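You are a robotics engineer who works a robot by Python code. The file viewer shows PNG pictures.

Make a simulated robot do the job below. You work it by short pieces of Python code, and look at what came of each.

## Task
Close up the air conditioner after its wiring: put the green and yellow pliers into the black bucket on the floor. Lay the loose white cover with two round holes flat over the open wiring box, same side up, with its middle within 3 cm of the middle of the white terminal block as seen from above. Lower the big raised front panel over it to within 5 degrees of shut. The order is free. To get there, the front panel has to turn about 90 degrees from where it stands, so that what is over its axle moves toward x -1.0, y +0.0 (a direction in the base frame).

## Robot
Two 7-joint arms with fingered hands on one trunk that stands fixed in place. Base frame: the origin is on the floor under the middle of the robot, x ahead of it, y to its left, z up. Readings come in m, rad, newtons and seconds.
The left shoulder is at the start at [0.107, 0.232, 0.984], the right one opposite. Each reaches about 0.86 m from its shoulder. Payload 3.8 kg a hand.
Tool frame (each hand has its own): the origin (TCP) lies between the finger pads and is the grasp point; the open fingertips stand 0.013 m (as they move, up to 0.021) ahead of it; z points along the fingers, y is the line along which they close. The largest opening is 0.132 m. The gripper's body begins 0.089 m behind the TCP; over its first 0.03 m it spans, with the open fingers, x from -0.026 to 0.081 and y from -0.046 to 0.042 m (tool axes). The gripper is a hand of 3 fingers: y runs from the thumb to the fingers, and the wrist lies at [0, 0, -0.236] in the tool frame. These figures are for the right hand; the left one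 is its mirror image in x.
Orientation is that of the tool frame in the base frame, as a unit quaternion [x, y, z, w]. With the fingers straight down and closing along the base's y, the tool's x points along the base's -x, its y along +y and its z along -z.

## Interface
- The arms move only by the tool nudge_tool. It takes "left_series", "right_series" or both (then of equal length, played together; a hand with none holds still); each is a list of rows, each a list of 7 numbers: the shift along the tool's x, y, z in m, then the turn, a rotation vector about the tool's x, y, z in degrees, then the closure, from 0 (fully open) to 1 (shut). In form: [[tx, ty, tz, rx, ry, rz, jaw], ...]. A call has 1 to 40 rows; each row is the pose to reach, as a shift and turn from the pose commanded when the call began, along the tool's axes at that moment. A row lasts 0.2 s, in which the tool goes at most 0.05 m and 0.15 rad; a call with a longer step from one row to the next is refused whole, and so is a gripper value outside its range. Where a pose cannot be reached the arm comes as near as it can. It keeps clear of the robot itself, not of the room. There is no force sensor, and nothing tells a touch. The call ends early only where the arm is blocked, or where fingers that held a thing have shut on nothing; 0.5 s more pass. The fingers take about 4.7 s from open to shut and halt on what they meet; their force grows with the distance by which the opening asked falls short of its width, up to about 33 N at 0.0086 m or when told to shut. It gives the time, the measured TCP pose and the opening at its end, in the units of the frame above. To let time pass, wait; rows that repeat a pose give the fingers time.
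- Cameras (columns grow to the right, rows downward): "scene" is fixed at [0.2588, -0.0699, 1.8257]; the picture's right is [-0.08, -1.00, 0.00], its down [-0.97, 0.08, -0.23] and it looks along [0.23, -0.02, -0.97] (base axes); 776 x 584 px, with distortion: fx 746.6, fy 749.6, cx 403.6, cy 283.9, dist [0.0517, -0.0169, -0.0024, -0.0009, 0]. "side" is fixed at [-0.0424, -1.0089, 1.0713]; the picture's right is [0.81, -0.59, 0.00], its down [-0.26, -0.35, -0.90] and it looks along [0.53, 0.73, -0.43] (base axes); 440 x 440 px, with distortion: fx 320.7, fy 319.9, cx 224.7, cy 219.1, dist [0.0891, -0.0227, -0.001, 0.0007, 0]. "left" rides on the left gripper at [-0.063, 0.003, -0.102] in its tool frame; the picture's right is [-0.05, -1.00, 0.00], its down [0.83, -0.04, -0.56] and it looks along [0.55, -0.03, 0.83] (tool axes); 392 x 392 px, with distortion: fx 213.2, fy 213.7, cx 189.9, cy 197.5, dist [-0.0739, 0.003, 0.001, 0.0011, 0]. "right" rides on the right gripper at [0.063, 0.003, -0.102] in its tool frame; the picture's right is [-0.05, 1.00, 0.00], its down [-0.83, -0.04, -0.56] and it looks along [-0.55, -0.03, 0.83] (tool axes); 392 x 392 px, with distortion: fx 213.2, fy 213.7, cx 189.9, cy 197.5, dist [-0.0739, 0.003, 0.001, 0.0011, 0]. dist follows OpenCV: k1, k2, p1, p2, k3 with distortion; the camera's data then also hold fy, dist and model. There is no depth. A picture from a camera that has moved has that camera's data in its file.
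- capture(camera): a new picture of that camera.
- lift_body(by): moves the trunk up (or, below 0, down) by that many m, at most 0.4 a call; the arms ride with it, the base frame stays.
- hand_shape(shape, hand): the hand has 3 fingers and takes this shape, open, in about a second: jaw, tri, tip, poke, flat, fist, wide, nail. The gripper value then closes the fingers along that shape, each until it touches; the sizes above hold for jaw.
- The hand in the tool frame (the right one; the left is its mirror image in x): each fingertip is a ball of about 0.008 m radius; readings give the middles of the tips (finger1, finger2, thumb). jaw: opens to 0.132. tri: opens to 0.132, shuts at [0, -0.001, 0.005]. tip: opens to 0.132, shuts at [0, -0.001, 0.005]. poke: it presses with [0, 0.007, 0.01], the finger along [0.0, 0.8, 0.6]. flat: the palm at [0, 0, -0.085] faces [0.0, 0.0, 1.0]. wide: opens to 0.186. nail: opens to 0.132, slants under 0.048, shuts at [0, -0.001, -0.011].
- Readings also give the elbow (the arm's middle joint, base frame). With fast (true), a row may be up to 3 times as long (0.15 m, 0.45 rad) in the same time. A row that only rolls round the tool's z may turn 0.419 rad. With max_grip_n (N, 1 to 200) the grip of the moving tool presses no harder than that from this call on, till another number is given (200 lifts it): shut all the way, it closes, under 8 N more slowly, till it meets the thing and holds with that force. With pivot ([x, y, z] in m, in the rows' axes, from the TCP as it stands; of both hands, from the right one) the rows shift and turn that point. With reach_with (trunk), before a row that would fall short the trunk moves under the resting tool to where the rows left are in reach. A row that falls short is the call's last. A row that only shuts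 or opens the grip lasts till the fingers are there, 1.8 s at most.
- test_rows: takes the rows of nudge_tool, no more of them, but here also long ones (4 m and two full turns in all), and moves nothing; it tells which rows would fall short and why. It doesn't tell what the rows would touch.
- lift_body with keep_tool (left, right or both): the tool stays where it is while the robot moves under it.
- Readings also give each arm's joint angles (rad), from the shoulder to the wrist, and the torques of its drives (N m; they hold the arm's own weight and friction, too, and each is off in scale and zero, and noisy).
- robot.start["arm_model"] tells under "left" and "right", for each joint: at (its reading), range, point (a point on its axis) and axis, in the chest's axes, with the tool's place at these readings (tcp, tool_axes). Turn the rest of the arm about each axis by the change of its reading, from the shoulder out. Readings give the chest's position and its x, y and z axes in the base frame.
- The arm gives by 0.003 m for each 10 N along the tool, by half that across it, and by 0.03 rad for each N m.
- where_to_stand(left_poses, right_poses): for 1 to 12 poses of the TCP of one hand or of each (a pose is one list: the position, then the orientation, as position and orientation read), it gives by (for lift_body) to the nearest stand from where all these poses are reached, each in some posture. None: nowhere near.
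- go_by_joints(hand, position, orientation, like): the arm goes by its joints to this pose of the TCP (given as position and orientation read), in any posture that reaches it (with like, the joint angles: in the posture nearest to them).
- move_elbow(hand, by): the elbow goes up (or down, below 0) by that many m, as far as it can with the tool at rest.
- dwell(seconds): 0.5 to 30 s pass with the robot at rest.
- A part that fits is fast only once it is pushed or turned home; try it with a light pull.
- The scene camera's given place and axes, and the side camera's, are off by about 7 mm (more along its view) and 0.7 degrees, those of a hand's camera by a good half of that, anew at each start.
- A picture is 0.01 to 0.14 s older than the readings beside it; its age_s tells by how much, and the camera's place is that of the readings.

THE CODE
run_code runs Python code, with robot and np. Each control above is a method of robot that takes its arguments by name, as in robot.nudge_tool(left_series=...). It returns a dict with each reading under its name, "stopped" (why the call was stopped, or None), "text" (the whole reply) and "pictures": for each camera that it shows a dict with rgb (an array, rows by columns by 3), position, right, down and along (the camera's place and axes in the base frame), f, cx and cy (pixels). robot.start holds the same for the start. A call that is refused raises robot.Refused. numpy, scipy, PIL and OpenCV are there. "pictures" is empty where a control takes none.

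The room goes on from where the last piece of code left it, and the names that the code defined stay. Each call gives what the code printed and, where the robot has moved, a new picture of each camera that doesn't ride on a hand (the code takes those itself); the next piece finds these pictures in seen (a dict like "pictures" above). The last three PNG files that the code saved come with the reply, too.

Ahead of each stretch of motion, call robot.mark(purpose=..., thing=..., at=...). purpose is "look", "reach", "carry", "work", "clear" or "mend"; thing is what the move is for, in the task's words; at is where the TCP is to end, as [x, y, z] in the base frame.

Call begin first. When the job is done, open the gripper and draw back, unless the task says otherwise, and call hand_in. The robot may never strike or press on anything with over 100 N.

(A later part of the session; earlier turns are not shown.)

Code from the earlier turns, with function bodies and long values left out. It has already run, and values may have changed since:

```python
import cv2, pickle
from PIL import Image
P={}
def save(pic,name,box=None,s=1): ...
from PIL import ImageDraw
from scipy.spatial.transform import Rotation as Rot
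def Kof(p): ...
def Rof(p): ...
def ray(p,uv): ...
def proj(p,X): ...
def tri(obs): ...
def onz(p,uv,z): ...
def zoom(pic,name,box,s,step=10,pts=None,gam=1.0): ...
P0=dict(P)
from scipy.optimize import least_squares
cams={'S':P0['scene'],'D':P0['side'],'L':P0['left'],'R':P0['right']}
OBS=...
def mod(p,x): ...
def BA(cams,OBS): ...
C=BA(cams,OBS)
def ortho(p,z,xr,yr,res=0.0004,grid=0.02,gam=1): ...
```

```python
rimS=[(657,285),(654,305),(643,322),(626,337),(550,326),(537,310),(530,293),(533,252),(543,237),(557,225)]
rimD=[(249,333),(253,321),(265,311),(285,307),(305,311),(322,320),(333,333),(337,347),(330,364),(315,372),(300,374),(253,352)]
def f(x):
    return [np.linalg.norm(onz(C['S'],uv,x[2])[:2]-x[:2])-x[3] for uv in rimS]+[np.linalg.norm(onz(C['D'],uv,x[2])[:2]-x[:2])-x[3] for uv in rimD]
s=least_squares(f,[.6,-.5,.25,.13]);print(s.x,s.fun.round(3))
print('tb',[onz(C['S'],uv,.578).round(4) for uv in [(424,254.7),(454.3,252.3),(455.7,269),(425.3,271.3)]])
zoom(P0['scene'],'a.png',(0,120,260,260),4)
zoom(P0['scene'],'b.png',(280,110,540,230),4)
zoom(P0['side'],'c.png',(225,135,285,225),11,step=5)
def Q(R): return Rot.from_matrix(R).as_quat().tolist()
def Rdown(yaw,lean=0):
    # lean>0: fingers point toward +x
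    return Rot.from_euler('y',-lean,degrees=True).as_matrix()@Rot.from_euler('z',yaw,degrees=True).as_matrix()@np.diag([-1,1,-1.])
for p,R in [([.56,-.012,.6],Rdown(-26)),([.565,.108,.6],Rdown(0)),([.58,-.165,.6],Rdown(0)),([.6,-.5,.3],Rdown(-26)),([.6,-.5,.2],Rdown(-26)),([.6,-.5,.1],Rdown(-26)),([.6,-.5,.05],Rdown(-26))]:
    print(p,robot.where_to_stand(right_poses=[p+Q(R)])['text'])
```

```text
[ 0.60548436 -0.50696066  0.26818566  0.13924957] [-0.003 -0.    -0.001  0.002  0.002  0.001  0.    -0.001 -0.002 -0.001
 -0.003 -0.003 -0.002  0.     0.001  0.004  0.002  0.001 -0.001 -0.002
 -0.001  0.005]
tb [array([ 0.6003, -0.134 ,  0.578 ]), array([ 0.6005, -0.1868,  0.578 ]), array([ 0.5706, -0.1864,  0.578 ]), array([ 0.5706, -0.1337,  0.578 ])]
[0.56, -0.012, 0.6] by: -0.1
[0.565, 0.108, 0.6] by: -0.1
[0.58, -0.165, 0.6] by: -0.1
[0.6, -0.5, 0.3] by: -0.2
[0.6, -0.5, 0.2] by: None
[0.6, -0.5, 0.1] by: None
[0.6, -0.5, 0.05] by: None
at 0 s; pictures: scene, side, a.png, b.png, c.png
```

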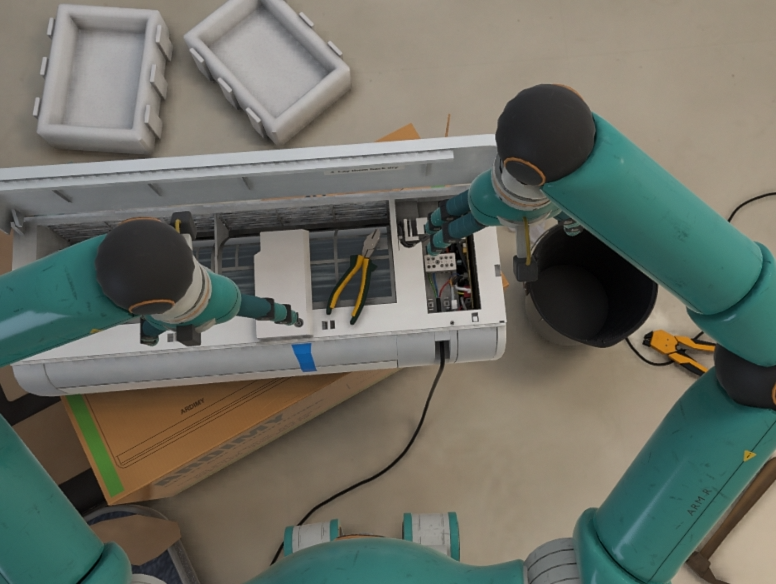

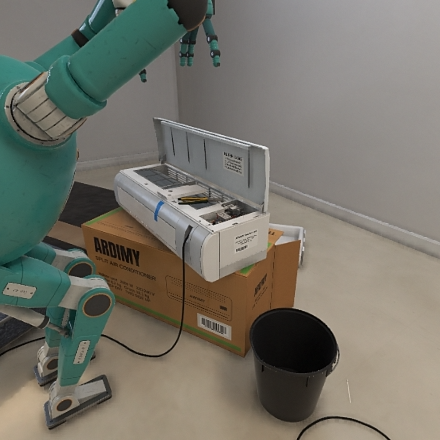

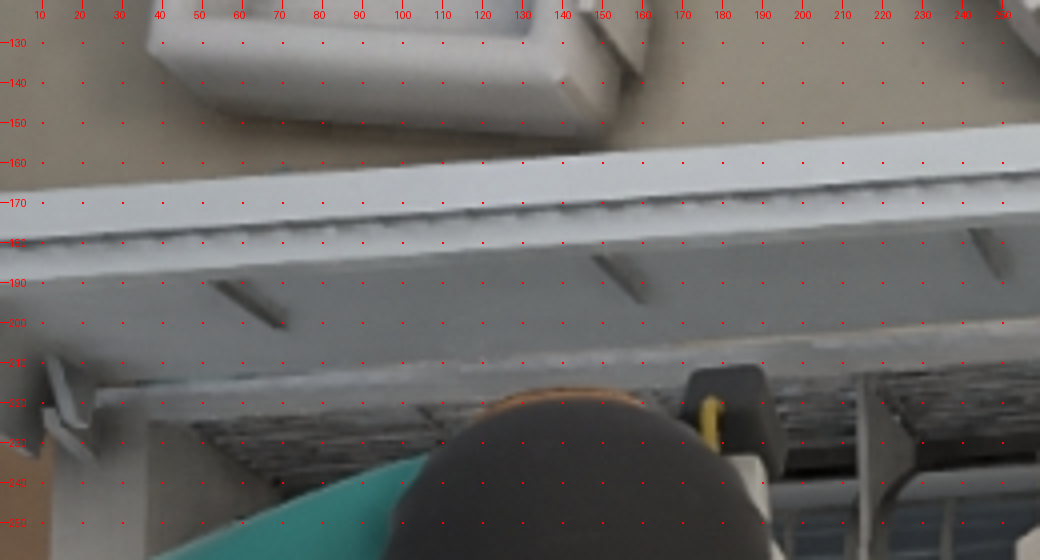

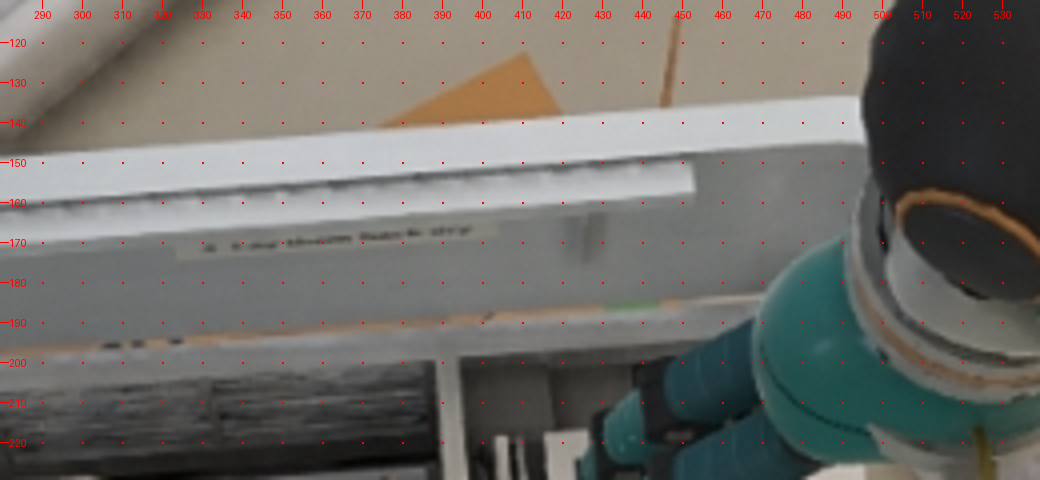

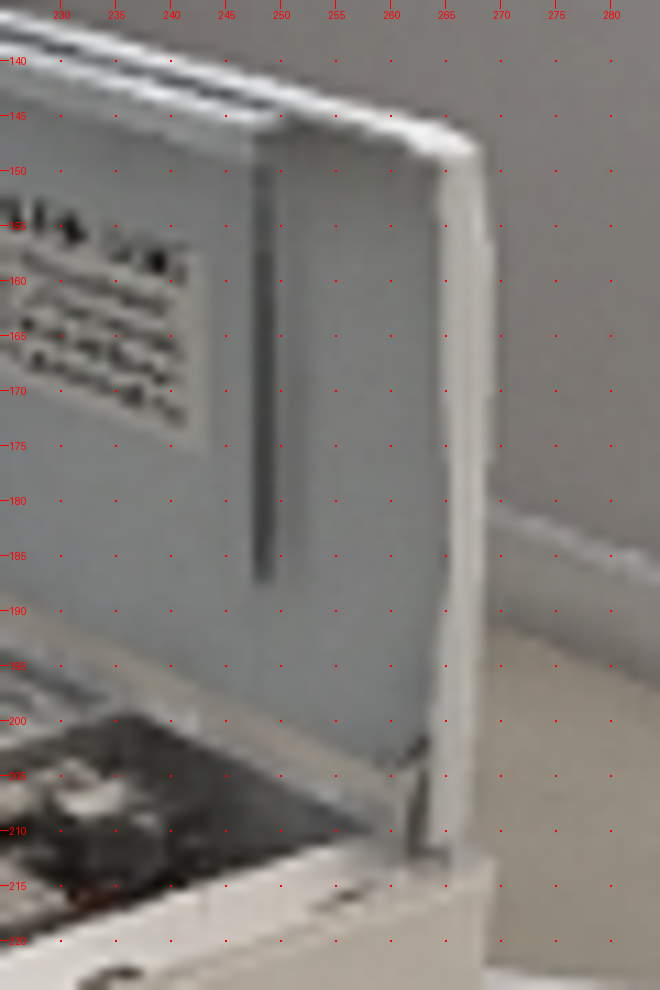

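```python
B=np.array([.605,-.507]);u=(B-np.array([.107,-.232]));u/=np.linalg.norm(u)
def Rlean(yaw,lean,u):
    ax=np.cross([0,0,-1.],[u[0],u[1],0]);return Rot.from_rotvec(ax*np.radians(lean)).as_matrix()@Rdown(yaw)
for lean in [0,10,15,20,25]:
    out=[]
    for z in [.25,.2,.16,.12,.08]:
        out.append((z,robot.where_to_stand(right_poses=[[B[0],B[1],z]+Q(Rlean(-26,lean,u))])['text']))
    print(lean,out)
for lean in [0,10]:
    print('L',robot.where_to_stand(left_poses=[[.565,.108,.6]+Q(Rdown(0,lean)),[.575,-.16,.6]+Q(Rdown(0,lean))])['text'])
def Rside(th,sgn=1):
    # tool z=+y ; tool y = sgn*outer normal of panel; th=opening angle
    n=np.array([np.sin(np.radians(th)),0,np.cos(np.radians(th))]);z=np.array([0,1.,0]);y=sgn*n
    return np.c_[np.cross(y,z),y,z]
for sg in[1,-1]:
    print('side',sg,robot.where_to_stand(right_poses=[[.7-.21*np.cos(np.radians(t)),-.245,.61+.21*np.sin(np.radians(t))]+Q(Rside(t,sg)) for t in [90,60,30,0]])['text'])
```

```text
0 [(0.25, 'by: None'), (0.2, 'by: None'), (0.16, 'by: None'), (0.12, 'by: None'), (0.08, 'by: None')]
10 [(0.25, 'by: -0.2'), (0.2, 'by: -0.2'), (0.16, 'by: None'), (0.12, 'by: None'), (0.08, 'by: None')]
15 [(0.25, 'by: -0.2'), (0.2, 'by: -0.2'), (0.16, 'by: None'), (0.12, 'by: None'), (0.08, 'by: None')]
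20 [(0.25, 'by: -0.2'), (0.2, 'by: -0.2'), (0.16, 'by: -0.2'), (0.12, 'by: None'), (0.08, 'by: None')]
25 [(0.25, 'by: -0.2'), (0.2, 'by: -0.2'), (0.16, 'by: -0.2'), (0.12, 'by: None'), (0.08, 'by: None')]
L by: None
L by: -0.1
side 1 by: None
side -1 by: None
at 0 s; pictures: scene, side
```

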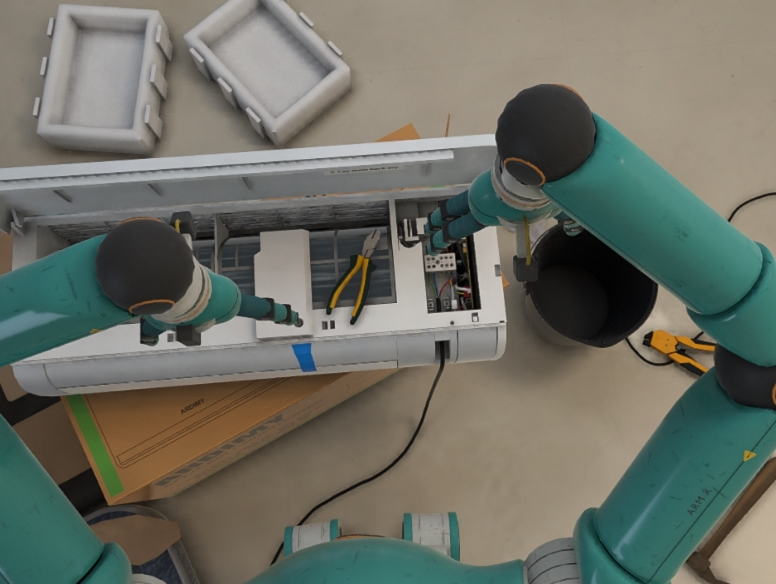

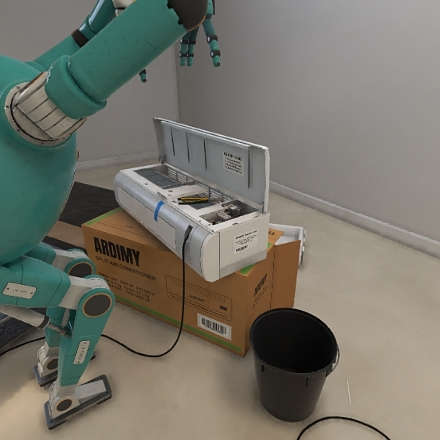

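```python
robot.mark(purpose='reach',thing='loose white cover',at=[0.4845,-0.1876,0.823])
st=robot.lift_body(by=-0.25)
print(st['text'])
def cap(c):
    global st
    st=robot.capture(camera=c);return st['pictures'][c]
P1={c:cap(c) for c in['left','right']}
save(P1['left'],'a.png',None,2.5);save(P1['right'],'b.png',None,2.5)
```

```text
time: 3.5
left_position: [0.4222, 0.1218, 0.7762]
left_orientation: [-0.001, 1.0, 0.0, 0.001]
left_opening: 0.132
left_shape: jaw
left_fingertips: [[-0.0121, 0.0739, 0.0052], [0.0114, 0.0738, 0.0052], [0.0003, -0.0754, 0.0036]]
left_joint angles: [2.796, 1.157, -0.981, 1.967, -0.857, 2.012, 0.093]
left_joint torques: [10.07, -0.04, 4.11, -2.29, -0.05, -0.03, -0.04]
left_elbow: [0.4219, 0.3825, 0.8677]
right_position: [0.5379, -0.1883, 0.7701]
right_orientation: [0.001, 0.998, 0.001, -0.062]
right_opening: 0.1321
right_shape: jaw
right_fingertips: [[0.0119, 0.0744, 0.0054], [-0.0115, 0.0737, 0.0044], [-0.0002, -0.0746, 0.0032]]
right_joint angles: [2.941, 1.253, -1.466, 1.564, 2.18, -2.012, -0.513]
right_joint torques: [11.96, -0.89, 5.05, -2.84, 0.16, 0.1, -0.2]
right_elbow: [0.4001, -0.4045, 0.8833]
trunk travel left (down, up): [-0.019, 0.463]
chest position: [0.1286, 0.0004, 0.7212]
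chest axes: [[0.6733, 0.0, -0.7394], [0.0, 1.0, 0.0], [0.7394, 0.0, 0.6733]]
the right hand was carried 0.052 m aside
at 3 s; pictures: scene, side, a.png, b.png
```

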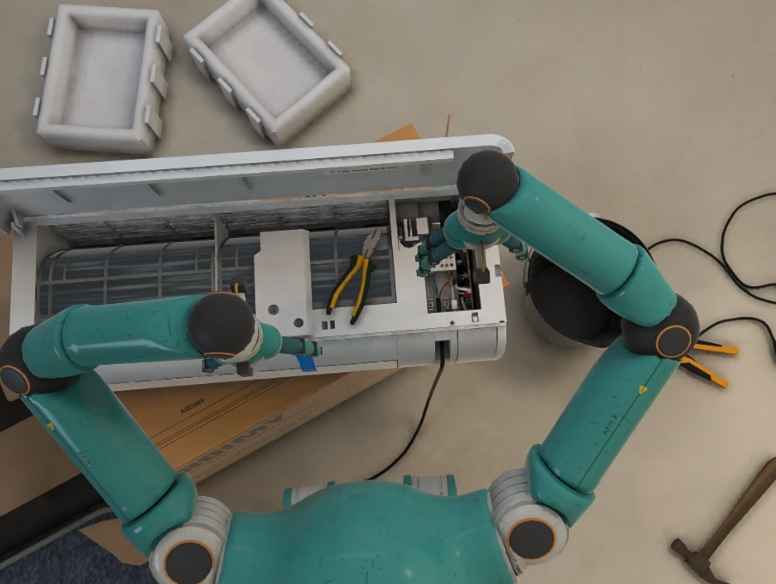

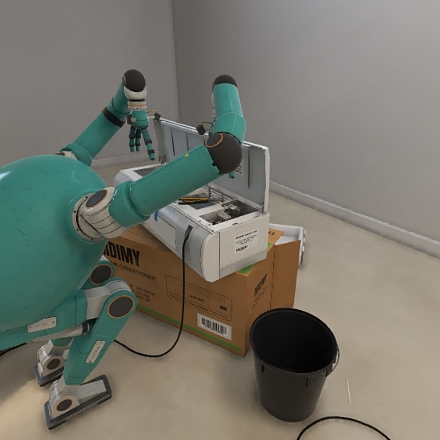

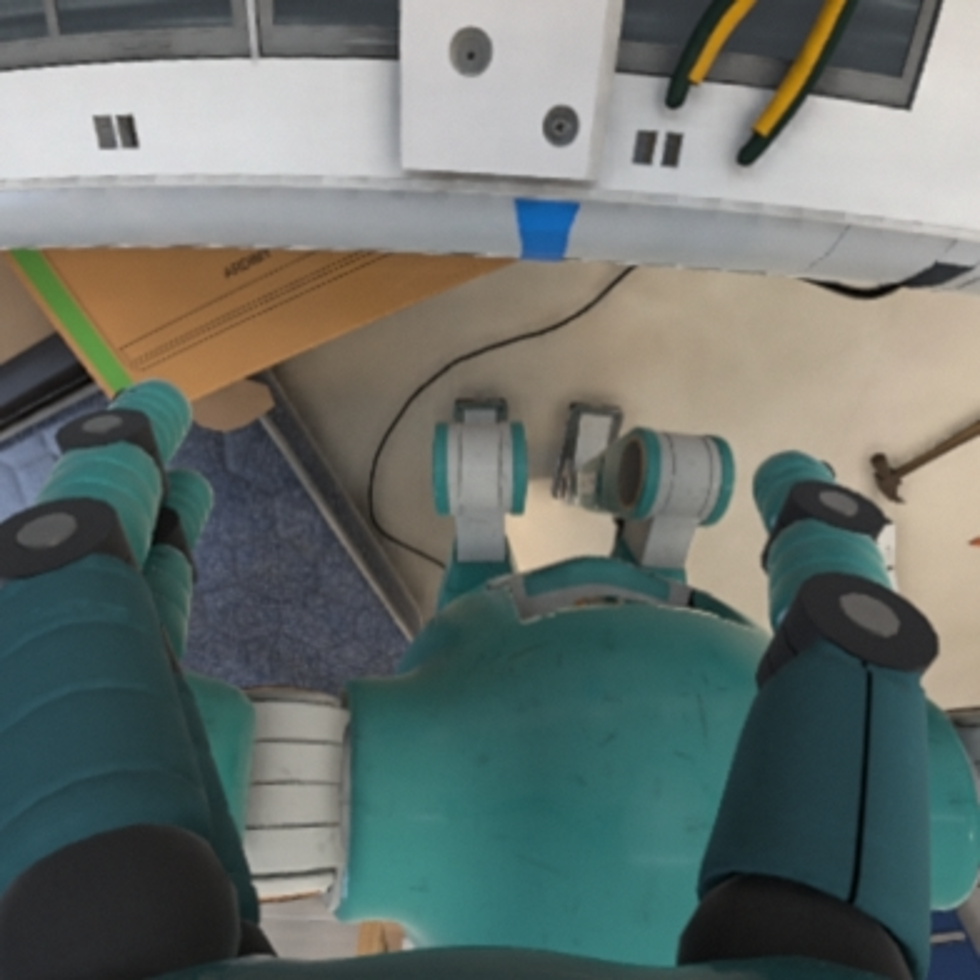

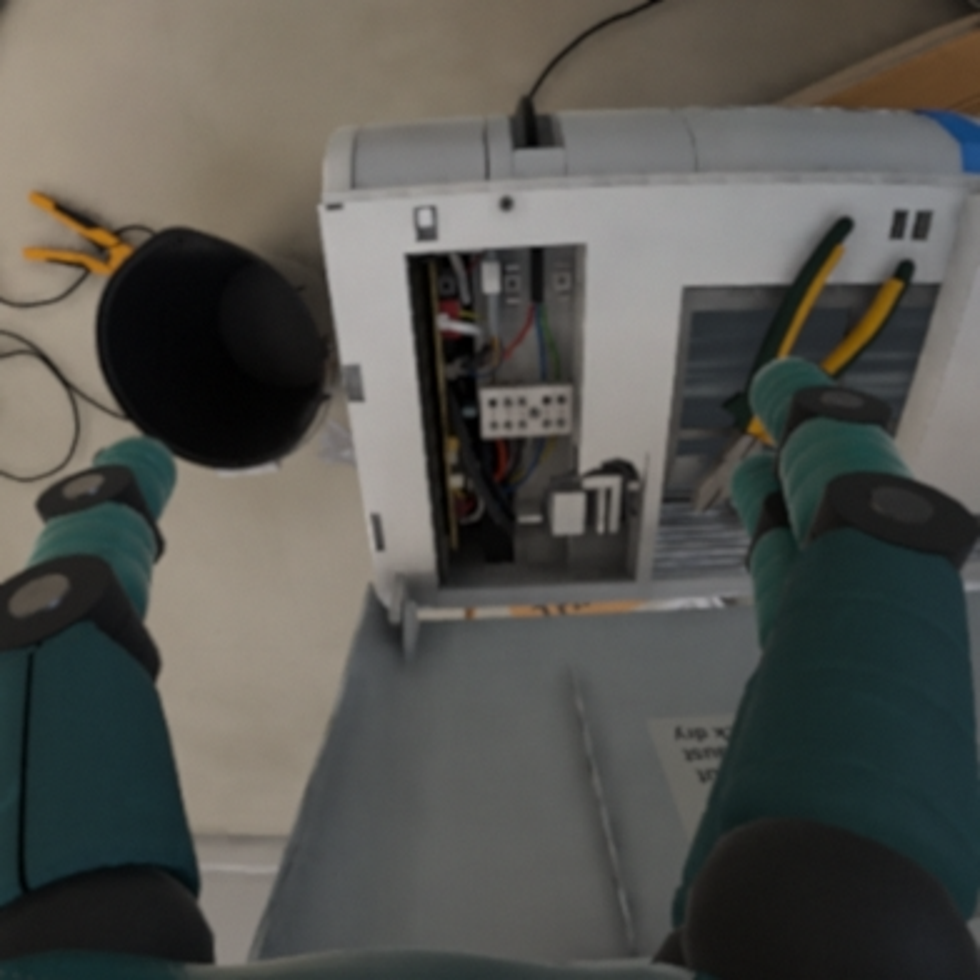

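```python
P1['scene']=seen['scene'];P1['side']=seen['side']
zoom(P1['left'],'a.png',(150,0,310,100),7,gam=2.5)
zoom(P1['right'],'b.png',(120,65,285,275),5.5,gam=0.8)
zoom(P1['scene'],'c.png',(385,120,530,280),7)
```

```text
at 3 s; pictures: a.png, b.png, c.png
```

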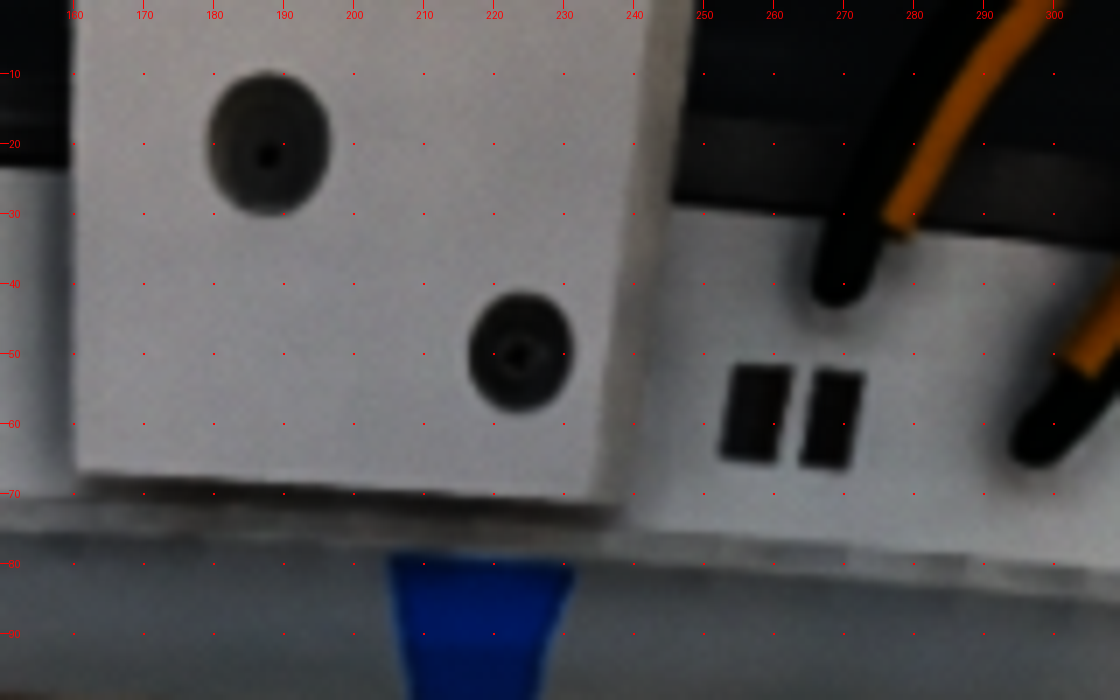

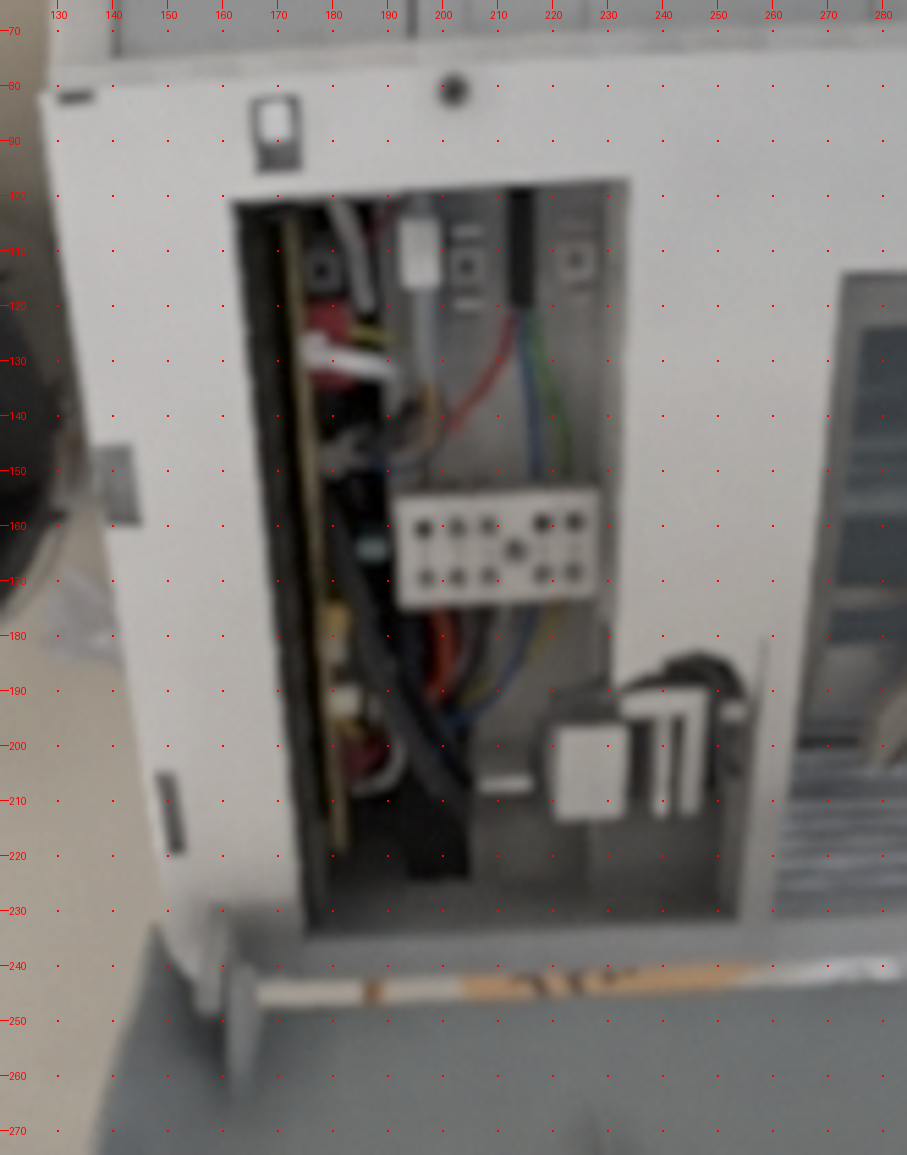

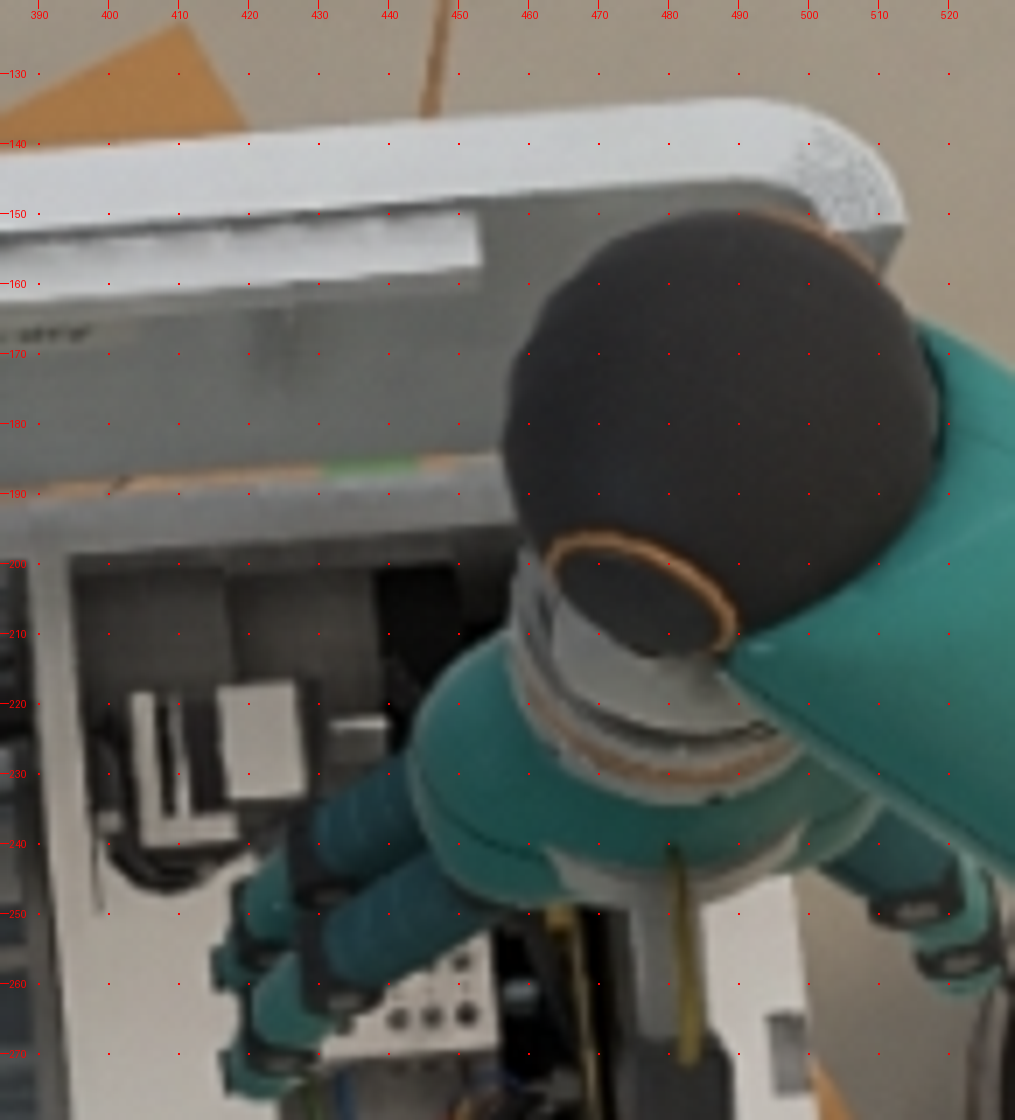

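```python
cams['R1']=P1['right'];cams['L1']=P1['left']
def add(c,d):
    for n,uv in d.items(): OBS.setdefault(n,{})[c]=uv
add('R1',{'screw':(201.9,80.9),'box_nl':(234,96.8),'box_nr':(161.3,101),'filt_nr':(272.3,114),'tb_screw':(213.3,164.6),'box_fl':(253.8,232),'box_fr':(175,234.5),'corner_nr':(133.3,82),'latchR':(140.7,153),
 'wb_nl':(233.8,196),'wb_nr':(220,196.5),'wb_fl':(233,213.3),'wb_fr':(220.5,213.7),'wc_nl':(248.2,189.7),'wtab':(211.5,207),'cable_top':(246,183.3),'clipL':(368.5,89.8),'clipR':(359.3,89.4),'tb1':(196.6,160.5),'tb2':(224,159.2),'wconn':(196,110)})
add('S',{'wb_nl':(417,233.8),'wb_nr':(428.2,233),'wb_fl':(415.5,217.7),'wb_fr':(426.6,216.8),'wc_nl':(404.8,240.6),'wtab':(435.7,222.8),'cable_top':(408.5,247),'tb1':(451.1,264.4),'tb2':(428.2,266.1),'wconn':(453.5,303.8),'pan_tr':(514,151.5)})
add('R',{'wb_nl':(213.5,143.8),'wb_nr':(205.8,144),'wb_fl':(213.5,154.3),'wb_fr':(206,154.6),'wc_nl':(221.3,140.7)})
add('L1',{'hole1':(223.8,49.8),'hole2':(187.8,20),'cov_nl':(160.5,66.7),'clipL':(257.4,58.5),'clipR':(268.2,59.3),'tapeL':(205,79),'tapeR':(231.6,80.5),'pl_y1':(277.5,32.8),'pl_y2':(303,52.6),'filt_nr':(364,43),'clip3':(46,52.2),'cov_nr_top':(234,70.6)})
add('S',{'cov_nr_top':(307,334.3),'hole2':(273.3,309.4)})
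def mod(p,x):
    q=dict(p); Rc=Rof(p).T; R=Rot.from_rotvec(Rc@x[3:]).as_matrix()
    q['position']=p['position']+Rc@x[:3]
    for k in['right','down','along']: q[k]=R@p[k]
    return q
def BA(cams,OBS,show=None):
    global ERR
    gs='SDLR';ks=list(cams);ns=[n for n in OBS if len(OBS[n])>1]
    X0=np.array([tri([(cams[c],uv) for c,uv in OBS[n].items()])[0] for n in ns])
    def mk(x): return {k:mod(cams[k],x[6*gs.index(k[0]):6*gs.index(k[0])+6]) for k in ks}
    def f(x):
        cs=mk(x);X=x[24:].reshape(-1,3);r=[]
        for i,k in enumerate(gs):
            s=1 if k in'SD' else .55
            r+=list(x[6*i:6*i+3]/(np.array([.004,.004,.007])*s))+list(x[6*i+3:6*i+6]/(0.007*s))
        for k in ks:
            idx=[j for j,n in enumerate(ns) if k in OBS[n]]
            if idx: r+=list(((proj(cs[k],X[idx])-np.array([OBS[ns[j]][k] for j in idx]))/0.4).ravel())
        return np.array(r)
    s=least_squares(f,np.r_[np.zeros(24),X0.ravel()],loss='soft_l1',f_scale=2)
    cs=mk(s.x);ERR={k:s.x[6*i:6*i+6] for i,k in enumerate(gs)}
    for k in gs: print(k,ERR[k][:3].round(4),np.degrees(ERR[k][3:]).round(2))
    for n in ns:
        if show is None or any(c in OBS[n] for c in show): print(n,*tri([(cs[c],uv) for c,uv in OBS[n].items()]))
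    return cs
C=BA(cams,OBS)
```

```text
S [-0.0032  0.0006  0.0014] [-0.25  0.14 -0.04]
D [0.0003 0.0014 0.0027] [-0.01  0.36 -0.45]
L [ 0.0039  0.0011 -0.0002] [ 0.13 -0.35  0.06]
R [0.0024 0.0009 0.0025] [-0.07  0.41 -0.06]
screw [ 0.4776 -0.1678  0.5921] [[0.1, 0.1], [-0.0, -0.1], [-0.0, -0.2], [-0.0, -0.0], [0.0, 0.1]]
box_nl [ 0.4973 -0.1288  0.5915] [[0.2, -0.4], [0.4, -0.3], [0.1, 0.2], [-0.0, 0.1], [-0.2, 0.3]]
box_nr [ 0.4979 -0.2182  0.5919] [[-0.2, -0.2], [-0.4, -0.3], [-0.1, 0.1], [-0.0, -0.0], [0.4, 0.3]]
filt_nr [ 0.5196 -0.0784  0.5912] [[0.2, -0.3], [-0.3, 0.0], [-0.1, -0.1], [-0.4, -0.0], [0.1, 0.5], [-0.1, -0.0]]
clipL [0.4901 0.0455 0.5911] [[-0.1, 0.1], [0.0, 0.2], [0.1, 0.0], [-0.1, -0.4], [-0.0, -0.1]]
clipR [0.4903 0.0324 0.5906] [[-0.1, 0.1], [0.3, 0.1], [0.2, 0.1], [-0.4, -0.0], [0.0, -0.1]]
tb_screw [ 0.5874 -0.1535  0.5792] [[0.1, 0.3], [0.1, 0.0], [0.1, -0.3], [-0.1, -0.1]]
hole1 [0.4957 0.087  0.6019] [[0.0, 0.3], [-0.0, 0.2], [0.1, -0.0], [-0.1, 0.0], [0.1, -0.2]]
hole2 [0.521  0.1277 0.6017] [[0.1, -0.0], [0.2, 0.1], [-0.0, 0.1], [0.2, 0.1], [-0.3, -0.2]]
tapeL [0.4632 0.1037 0.5804] [[0.1, 0.2], [-0.0, -0.1], [-0.2, -0.4], [-0.0, -0.0], [0.3, 0.2]]
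tapeR [0.4634 0.0705 0.5815] [[-0.2, 0.1], [0.1, -0.1], [0.0, -0.0], [0.2, 0.0], [0.1, 0.3]]
pl_h1 [0.5091 0.0373 0.5978] [[0.2, -0.4], [0.3, -0.1], [0.1, 0.3], [0.0, 0.1]]
pl_h2 [ 0.489  -0.0007  0.5969] [[0.2, -0.2], [0.1, -0.1], [-0.1, 0.0], [-0.0, 0.0]]
pl_y1 [0.5165 0.0309 0.6008] [[-0.2, -0.0], [-0.1, 0.1], [0.1, 0.3], [-0.1, -0.3]]
pl_y2 [ 0.4999 -0.0039  0.5996] [[0.4, 0.4], [0.1, 0.2], [-0.4, -0.4], [0.5, 0.4]]
pl_tip [ 0.646  -0.0547  0.6   ] [[-0.2, 0.8], [-0.2, 0.5]]
pl_neck [ 0.6002 -0.028   0.6019] [[0.0, -0.3], [0.0, -0.2]]
latchR [ 0.5612 -0.2537  0.5932] [[0.4, -0.1], [0.5, 0.1], [0.1, 0.1], [-0.1, 0.1], [-0.3, -0.0]]
cov_nl [0.4755 0.157  0.5996] [[-0.0, 0.3], [-0.0, 0.3], [-0.0, 0.2], [0.2, -0.2]]
cov_fr_top [0.6548 0.0719 0.6109] [[0.1, -0.3], [0.0, -0.1]]
cov_fr_bot [0.6558 0.0627 0.5939] [[0.1, -0.4], [0.1, -0.2]]
cov_notch [0.6157 0.1567 0.6038] [[0.0, 0.3], [-0.1, 0.2]]
cov_notch2 [0.626  0.1466 0.5978] [[0.1, -0.5], [0.1, -0.3]]
box_fl [ 0.7007 -0.0885  0.5933] [[0.1, 0.2], [0.1, 0.2], [-0.0, 0.0], [-0.2, 0.1]]
box_fr [ 0.6967 -0.2167  0.5932] [[0.2, -0.5], [0.8, -0.5], [0.4, -1.1]]
rib_r [ 0.6793 -0.1737  0.8208] [[-0.3, -0.3], [-0.4, 0.0], [-0.2, 0.0]]
pan_tr [ 0.673  -0.2589  0.8306] [[-0.4, 0.6], [-0.2, 0.2], [-0.3, 0.2]]
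corner_nr [ 0.4733 -0.2506  0.5912] [[-0.2, 0.1], [0.1, 0.1], [0.2, -0.0], [-0.1, -0.5]]
clip3 [0.4893 0.2957 0.5908] [[-0.4, -0.3], [-0.5, -0.4], [0.0, -0.2], [-0.1, 0.2]]
wb_nl [ 0.6369 -0.1225  0.5856] [[0.1, 0.0], [-0.2, 0.5], [-0.2, 0.3]]
wb_nr [ 0.6389 -0.1432  0.5799] [[-0.1, -0.4], [0.3, 0.3], [0.2, 0.4]]
wb_fl [ 0.6668 -0.1225  0.5872] [[0.3, 0.1], [-0.1, -0.2], [-0.2, -0.1]]
wb_fr [ 0.668  -0.1427  0.5845] [[-0.2, -0.0], [0.3, -0.3], [0.3, -0.1]]
wc_nl [ 0.6276 -0.1007  0.5851] [[0.2, 0.1], [-0.1, -0.1], [-0.2, -0.1]]
wtab [ 0.6555 -0.1569  0.584 ] [[-0.1, 0.1], [-0.1, 0.0]]
cable_top [ 0.6143 -0.1063  0.5902] [[0.1, -0.2], [0.1, -0.2]]
tb1 [ 0.581  -0.1775  0.577 ] [[-0.0, 0.1], [-0.0, 0.1]]
tb2 [ 0.5807 -0.1377  0.5779] [[-0.0, 0.2], [0.0, 0.1]]
wconn [ 0.5118 -0.1755  0.5765] [[0.2, 0.1], [0.2, 0.1]]
cov_nr_top [0.4751 0.0731 0.6016] [[-0.3, 0.4], [0.2, -0.3]]
at 3 s; pictures: none, as the robot has not moved
```

```python
zoom(P1['right'],'a.png',(300,60,392,200),7,gam=1.5)
for z in[.589,.592,.595,.598,.601]:
    print(z,'L1',onz(C['L1'],(245.4,28),z).round(4),'S',onz(C['S'],(311.7,305),z).round(4),'R1',onz(C['R1'],(375.5,114),z).round(4))
print(onz(C['R1'],(231,189),.5915))
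AM=robot.start['arm_model']
def fk(h,q,s=None):
    s=s or st
    m=AM[h];R=np.eye(3);t=np.zeros(3);pts=[]
    for i in range(7):
        p=np.array(m['point'][i]);a=np.array(m['axis'][i]);pts.append(R@p+t)
        Ri=Rot.from_rotvec(a/np.linalg.norm(a)*(q[i]-m['at'][i])).as_matrix()
        t=R@(p-Ri@p)+t;R=R@Ri
    Cx=np.array(s['chest axes']).T;c=np.array(s['chest position'])
    return Cx@(R@np.array(m['tcp'])+t)+c, Cx@R@np.array(m['tool_axes']).T, np.array(pts)@Cx.T+c
print(fk('right',st['right_joint angles']))
def pose(h): return np.array(st[h+'_position']),Rot.from_quat(st[h+'_orientation']).as_matrix()
print(pose('right'),st['right_orientation'])
```

```text
0.589 L1 [0.5192 0.0639 0.589 ] S [0.526  0.0646 0.589 ] R1 [0.5207 0.0661 0.589 ]
0.592 L1 [0.5188 0.0645 0.592 ] S [0.5253 0.0643 0.592 ] R1 [0.5204 0.0635 0.592 ]
0.595 L1 [0.5184 0.0652 0.595 ] S [0.5247 0.064  0.595 ] R1 [0.5201 0.061  0.595 ]
0.598 L1 [0.518  0.0658 0.598 ] S [0.524  0.0637 0.598 ] R1 [0.5198 0.0584 0.598 ]
0.601 L1 [0.5177 0.0664 0.601 ] S [0.5234 0.0633 0.601 ] R1 [0.5194 0.0558 0.601 ]
[ 0.62212114 -0.12844685  0.5915    ]
Traceback (most recent call last):
  File "code11", line 16, in <module>
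    print(fk('right',st['right_joint angles']))
                     ~~^^^^^^^^^^^^^^^^^^^^^^
KeyError: 'right_joint angles'
at 3 s; pictures: a.png
```

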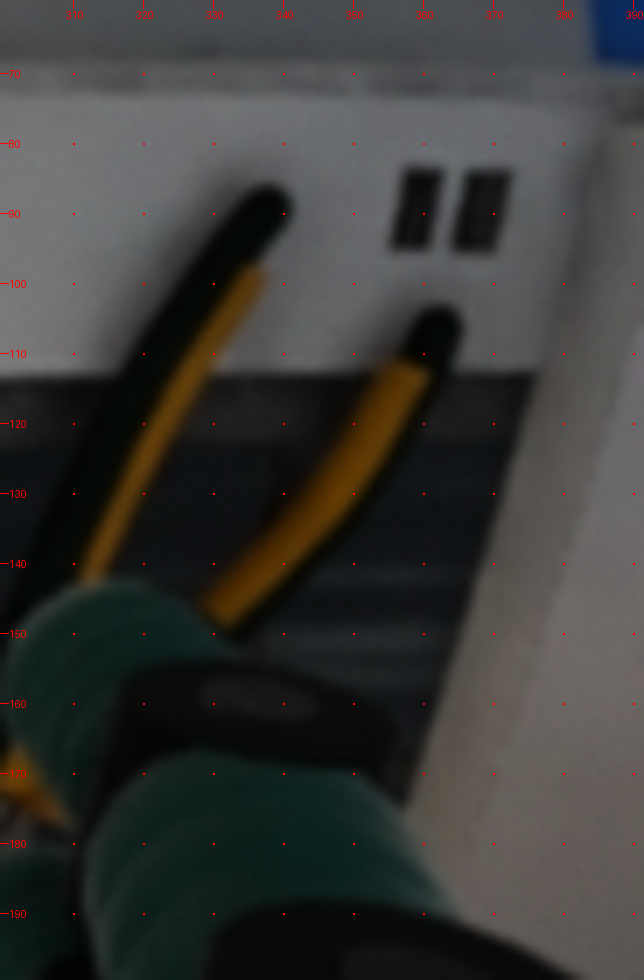

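```python
print(st.keys())
from scipy.interpolate import PchipInterpolator, CubicSpline
from scipy.spatial.transform import Slerp
S={'left_position':[0.4222,0.1218,0.7762],'left_orientation':[-0.001,1,0,0.001],'right_position':[0.5379,-0.1883,0.7701],'right_orientation':[0.001,0.998,0.001,-0.062],
'left_joint angles':[2.796,1.157,-0.981,1.967,-0.857,2.012,0.093],'right_joint angles':[2.941,1.253,-1.466,1.564,2.18,-2.012,-0.513],'chest position':[0.1286,0.0004,0.7212],'chest axes':[[0.6733,0.0,-0.7394],[0.0,1.0,0.0],[0.7394,0.0,0.6733]]}
st=S
JAW={'left':0.,'right':0.}
def cap(c):
    return robot.capture(camera=c)['pictures'][c]
def cor(p,g): return mod(p,ERR[g])
def path(h,wps,v=0.035,w=0.11,start=None,nmin=3):
    p0,R0=start or pose(h)
    ps=np.array([p0]+[w_[0] for w_ in wps],float);Rs=Rot.from_matrix([R0]+[w_[1] for w_ in wps]);js=[JAW[h]]+[w_[2] for w_ in wps]
    d=[max(np.linalg.norm(ps[i+1]-ps[i])/v,(Rs[i].inv()*Rs[i+1]).magnitude()/w,abs(js[i+1]-js[i])/0.055,1e-3) for i in range(len(wps))]
    s=np.r_[0,np.cumsum(d)];n=max(nmin,int(np.ceil(s[-1]))+2)
    vel=np.minimum(1,np.minimum(np.arange(1,n+1),np.arange(n,0,-1))/2.5);t=np.cumsum(vel)/vel.sum()*s[-1];t[-1]=s[-1]
    pp=PchipInterpolator(s,ps)(t);RR=Slerp(s,Rs)(t).as_matrix();jj=np.interp(t,s,js)
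    return [(pp[i],RR[i],jj[i]) for i in range(n)]
def rows(h,pth,start=None):
    p0,R0=start or pose(h)
    return [list(map(float,np.r_[R0.T@(p-p0),Rot.from_matrix(R0.T@R).as_rotvec(degrees=True),np.clip(j,0,1)])) for p,R,j in pth]
def test(h,pth,start=None):
    print(robot.test_rows(**{h+'_series':rows(h,pth,start)})['text'])
CMD={}
def report(h):
    p,R=pose(h)
    print('t',st['time'],'stopped',st['stopped'],h,p,'open',st[h+'_opening'],'chest',st['chest position'])
    if h in CMD: print(' err',(p-CMD[h][0]).round(4),Rot.from_matrix(R@CMD[h][1].T).as_rotvec(degrees=True).round(2))
    print(' tips',(np.array(st[h+'_fingertips'])@R.T+p).round(4).tolist(),st[h+'_fingertips'])
    print(' q',st[h+'_joint angles'],'tau',st[h+'_joint torques'],'elbow',st[h+'_elbow'])
def run(h,pth,start=None,**kw):
    global st
    st=robot.nudge_tool(**{h+'_series':rows(h,pth,start)},**kw)
    JAW[h]=pth[-1][2];CMD[h]=(np.array(pth[-1][0]),pth[-1][1]);report(h)
    extra=[l for l in st['text'].split('\n') if not l.startswith(('left_','right_','time','chest','trunk travel'))]
    if extra: print(extra)
print(fk('right',st['right_joint angles']))
ortho(C['S'],0.6,(0.47,0.67),(-0.1,0.08),res=0.0002,grid=0.01).save('a.png')
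Rp=Rdown(-26.4)
pth=path('right',[([.565,-.014,.66],Rp,.45),([.565,-.014,.61],Rp,.45)]);test('right',pth)
pth=path('left',[([.566,.11,.68],Rdown(0),.1),([.566,.11,.605],Rdown(0),.1),([.566,.11,.62],Rdown(0),.1)]);test('left',pth)
print(robot.where_to_stand(left_poses=[[.565,.108,.6]+Q(Rdown(0)),[.577,-.175,.6]+Q(Rdown(0))])['text'])
```

```text
dict_keys(['stopped', 'text', 'taken', 'pictures'])
(array([ 0.53665199, -0.18797377,  0.77101312]), array([[-9.92303283e-01,  9.57562696e-04, -1.23904284e-01],
       [ 9.31438927e-04,  9.99999573e-01,  6.17110142e-04],
       [ 1.23904786e-01,  5.07437447e-04, -9.92303414e-01]]), array([[ 0.142066  , -0.1735    ,  0.706412  ],
       [ 0.17333685, -0.23062103,  0.72940614],
       [ 0.23684094, -0.28969224,  0.77218437],
       [ 0.39961023, -0.40417112,  0.88273384],
       [ 0.46593881, -0.34745108,  0.93084902],
       [ 0.56595764, -0.18809387,  1.00559365],
       [ 0.55910632, -0.18806754,  0.95096356]]))
Traceback (most recent call last):
  File "code12", line 41, in <module>
    pth=path('right',[([.565,-.014,.66],Rp,.45),([.565,-.014,.61],Rp,.45)]);test('right',pth)
  File "code12", line 13, in path
    p0,R0=start or pose(h)
                   ^^^^
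NameError: name 'pose' is not defined
at 3 s; pictures: a.png
```

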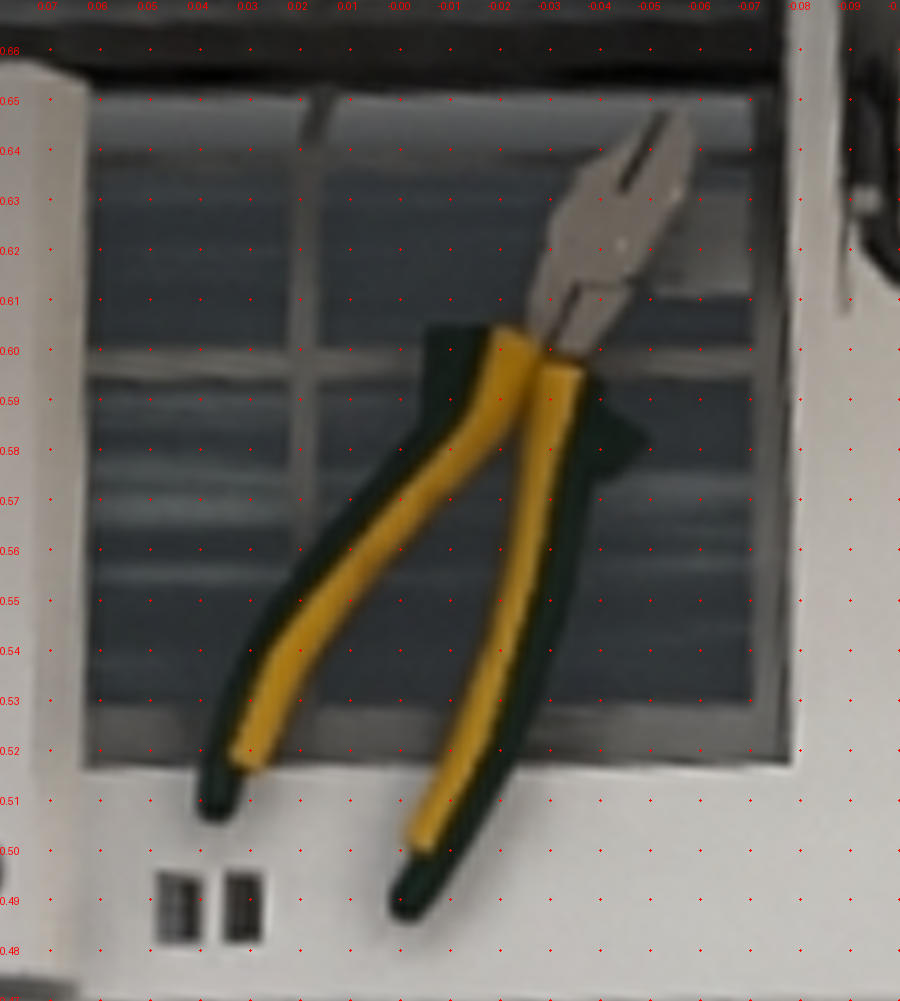

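```python
def pose(h): return np.array(st[h+'_position']),Rot.from_quat(st[h+'_orientation']).as_matrix()
pth=path('right',[([.575,-.017,.66],Rp,.45),([.575,-.017,.61],Rp,.45)]);test('right',pth)
pth=path('right',[([.575,-.017,.61],Rp,.45),([.57,-.05,.68],Rp,.45),([.56,-.42,.68],Rp,.45),([.6,-.5,.45],Rp,.45),([.6,-.5,.3],Rp,.45),([.605,-.507,.2],Rlean(-26,10,u),.45),([.605,-.507,.1],Rlean(-26,15,u),.45),([.605,-.507,.04],Rlean(-26,20,u),.45)],v=.05);test('right',pth);print([(i+1,p[0].round(3).tolist()) for i,p in enumerate(pth)][-9:])
pth=path('left',[([.566,.11,.68],Rdown(0),.1),([.566,.11,.605],Rdown(0),.1),([.566,.11,.62],Rdown(0),.1)]);test('left',pth)
print(robot.where_to_stand(left_poses=[[.565,.108,.6]+Q(Rdown(0)),[.577,-.175,.6]+Q(Rdown(0))])['text'])
```

```text
every row is in reach
right fingertips at the last pose, as now bent (base frame): [[0.596, 0.055, 0.604], [0.618, 0.044, 0.604], [0.541, -0.084, 0.606]]
every row is in reach
right fingertips at the last pose, as now bent (base frame): [[0.628, -0.437, 0.03], [0.648, -0.447, 0.038], [0.572, -0.576, 0.038]]
[(25, [0.6, -0.5, 0.387]), (26, [0.6, -0.5, 0.339]), (27, [0.6, -0.5, 0.29]), (28, [0.603, -0.504, 0.242]), (29, [0.605, -0.507, 0.194]), (30, [0.605, -0.507, 0.146]), (31, [0.605, -0.507, 0.098]), (32, [0.605, -0.507, 0.059]), (33, [0.605, -0.507, 0.04])]
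every row is in reach
left fingertips at the last pose, as now bent (base frame): [[0.578, 0.183, 0.614], [0.554, 0.183, 0.614], [0.565, 0.034, 0.615]]
by: None
at 3 s; pictures: scene, side
```

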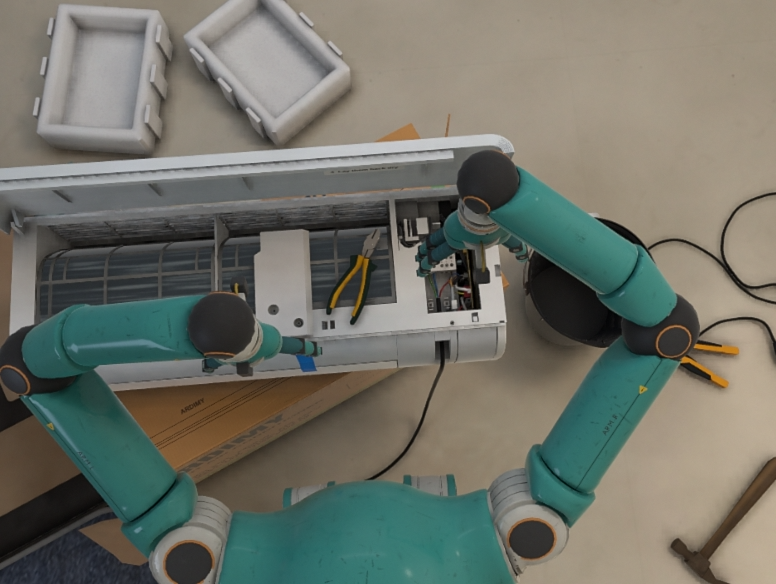

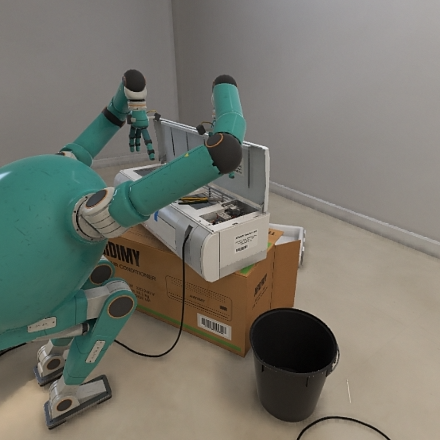

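```python
robot.mark(purpose='reach',thing='green and yellow pliers',at=[.575,-.017,.61])
run('right',path('right',[([.57,-.04,.695],Rp,.38),([.575,-.017,.655],Rp,.45)]))
P2={'right':cap('right')}
save(P2['right'],'a.png',None,2.7)
```

```text
t 6.1 stopped None right [ 0.5752 -0.0166  0.6533] open 0.0731 chest [0.1291, 0.0003, 0.7227]
 err [ 0.0002  0.0004 -0.0017] [-0.25 -0.06  0.16]
 tips [[0.5839, 0.028, 0.6486], [0.6051, 0.017, 0.649], [0.5546, -0.057, 0.6492]] [[0.0119, 0.0439, 0.0045], [-0.0119, 0.0434, 0.0042], [0.0006, -0.0453, 0.0043]]
 q [2.77, 0.866, -1.492, 1.564, 1.967, -1.658, 0.176] tau [15.19, 2.72, 6.12, -2.52, 0.14, 0.13, -0.19] elbow [0.4663, -0.2925, 0.8525]
["right joints allow a turn about the tool's z of: [2.793, -3.142]"]
at 6 s; pictures: scene, side, a.png
```

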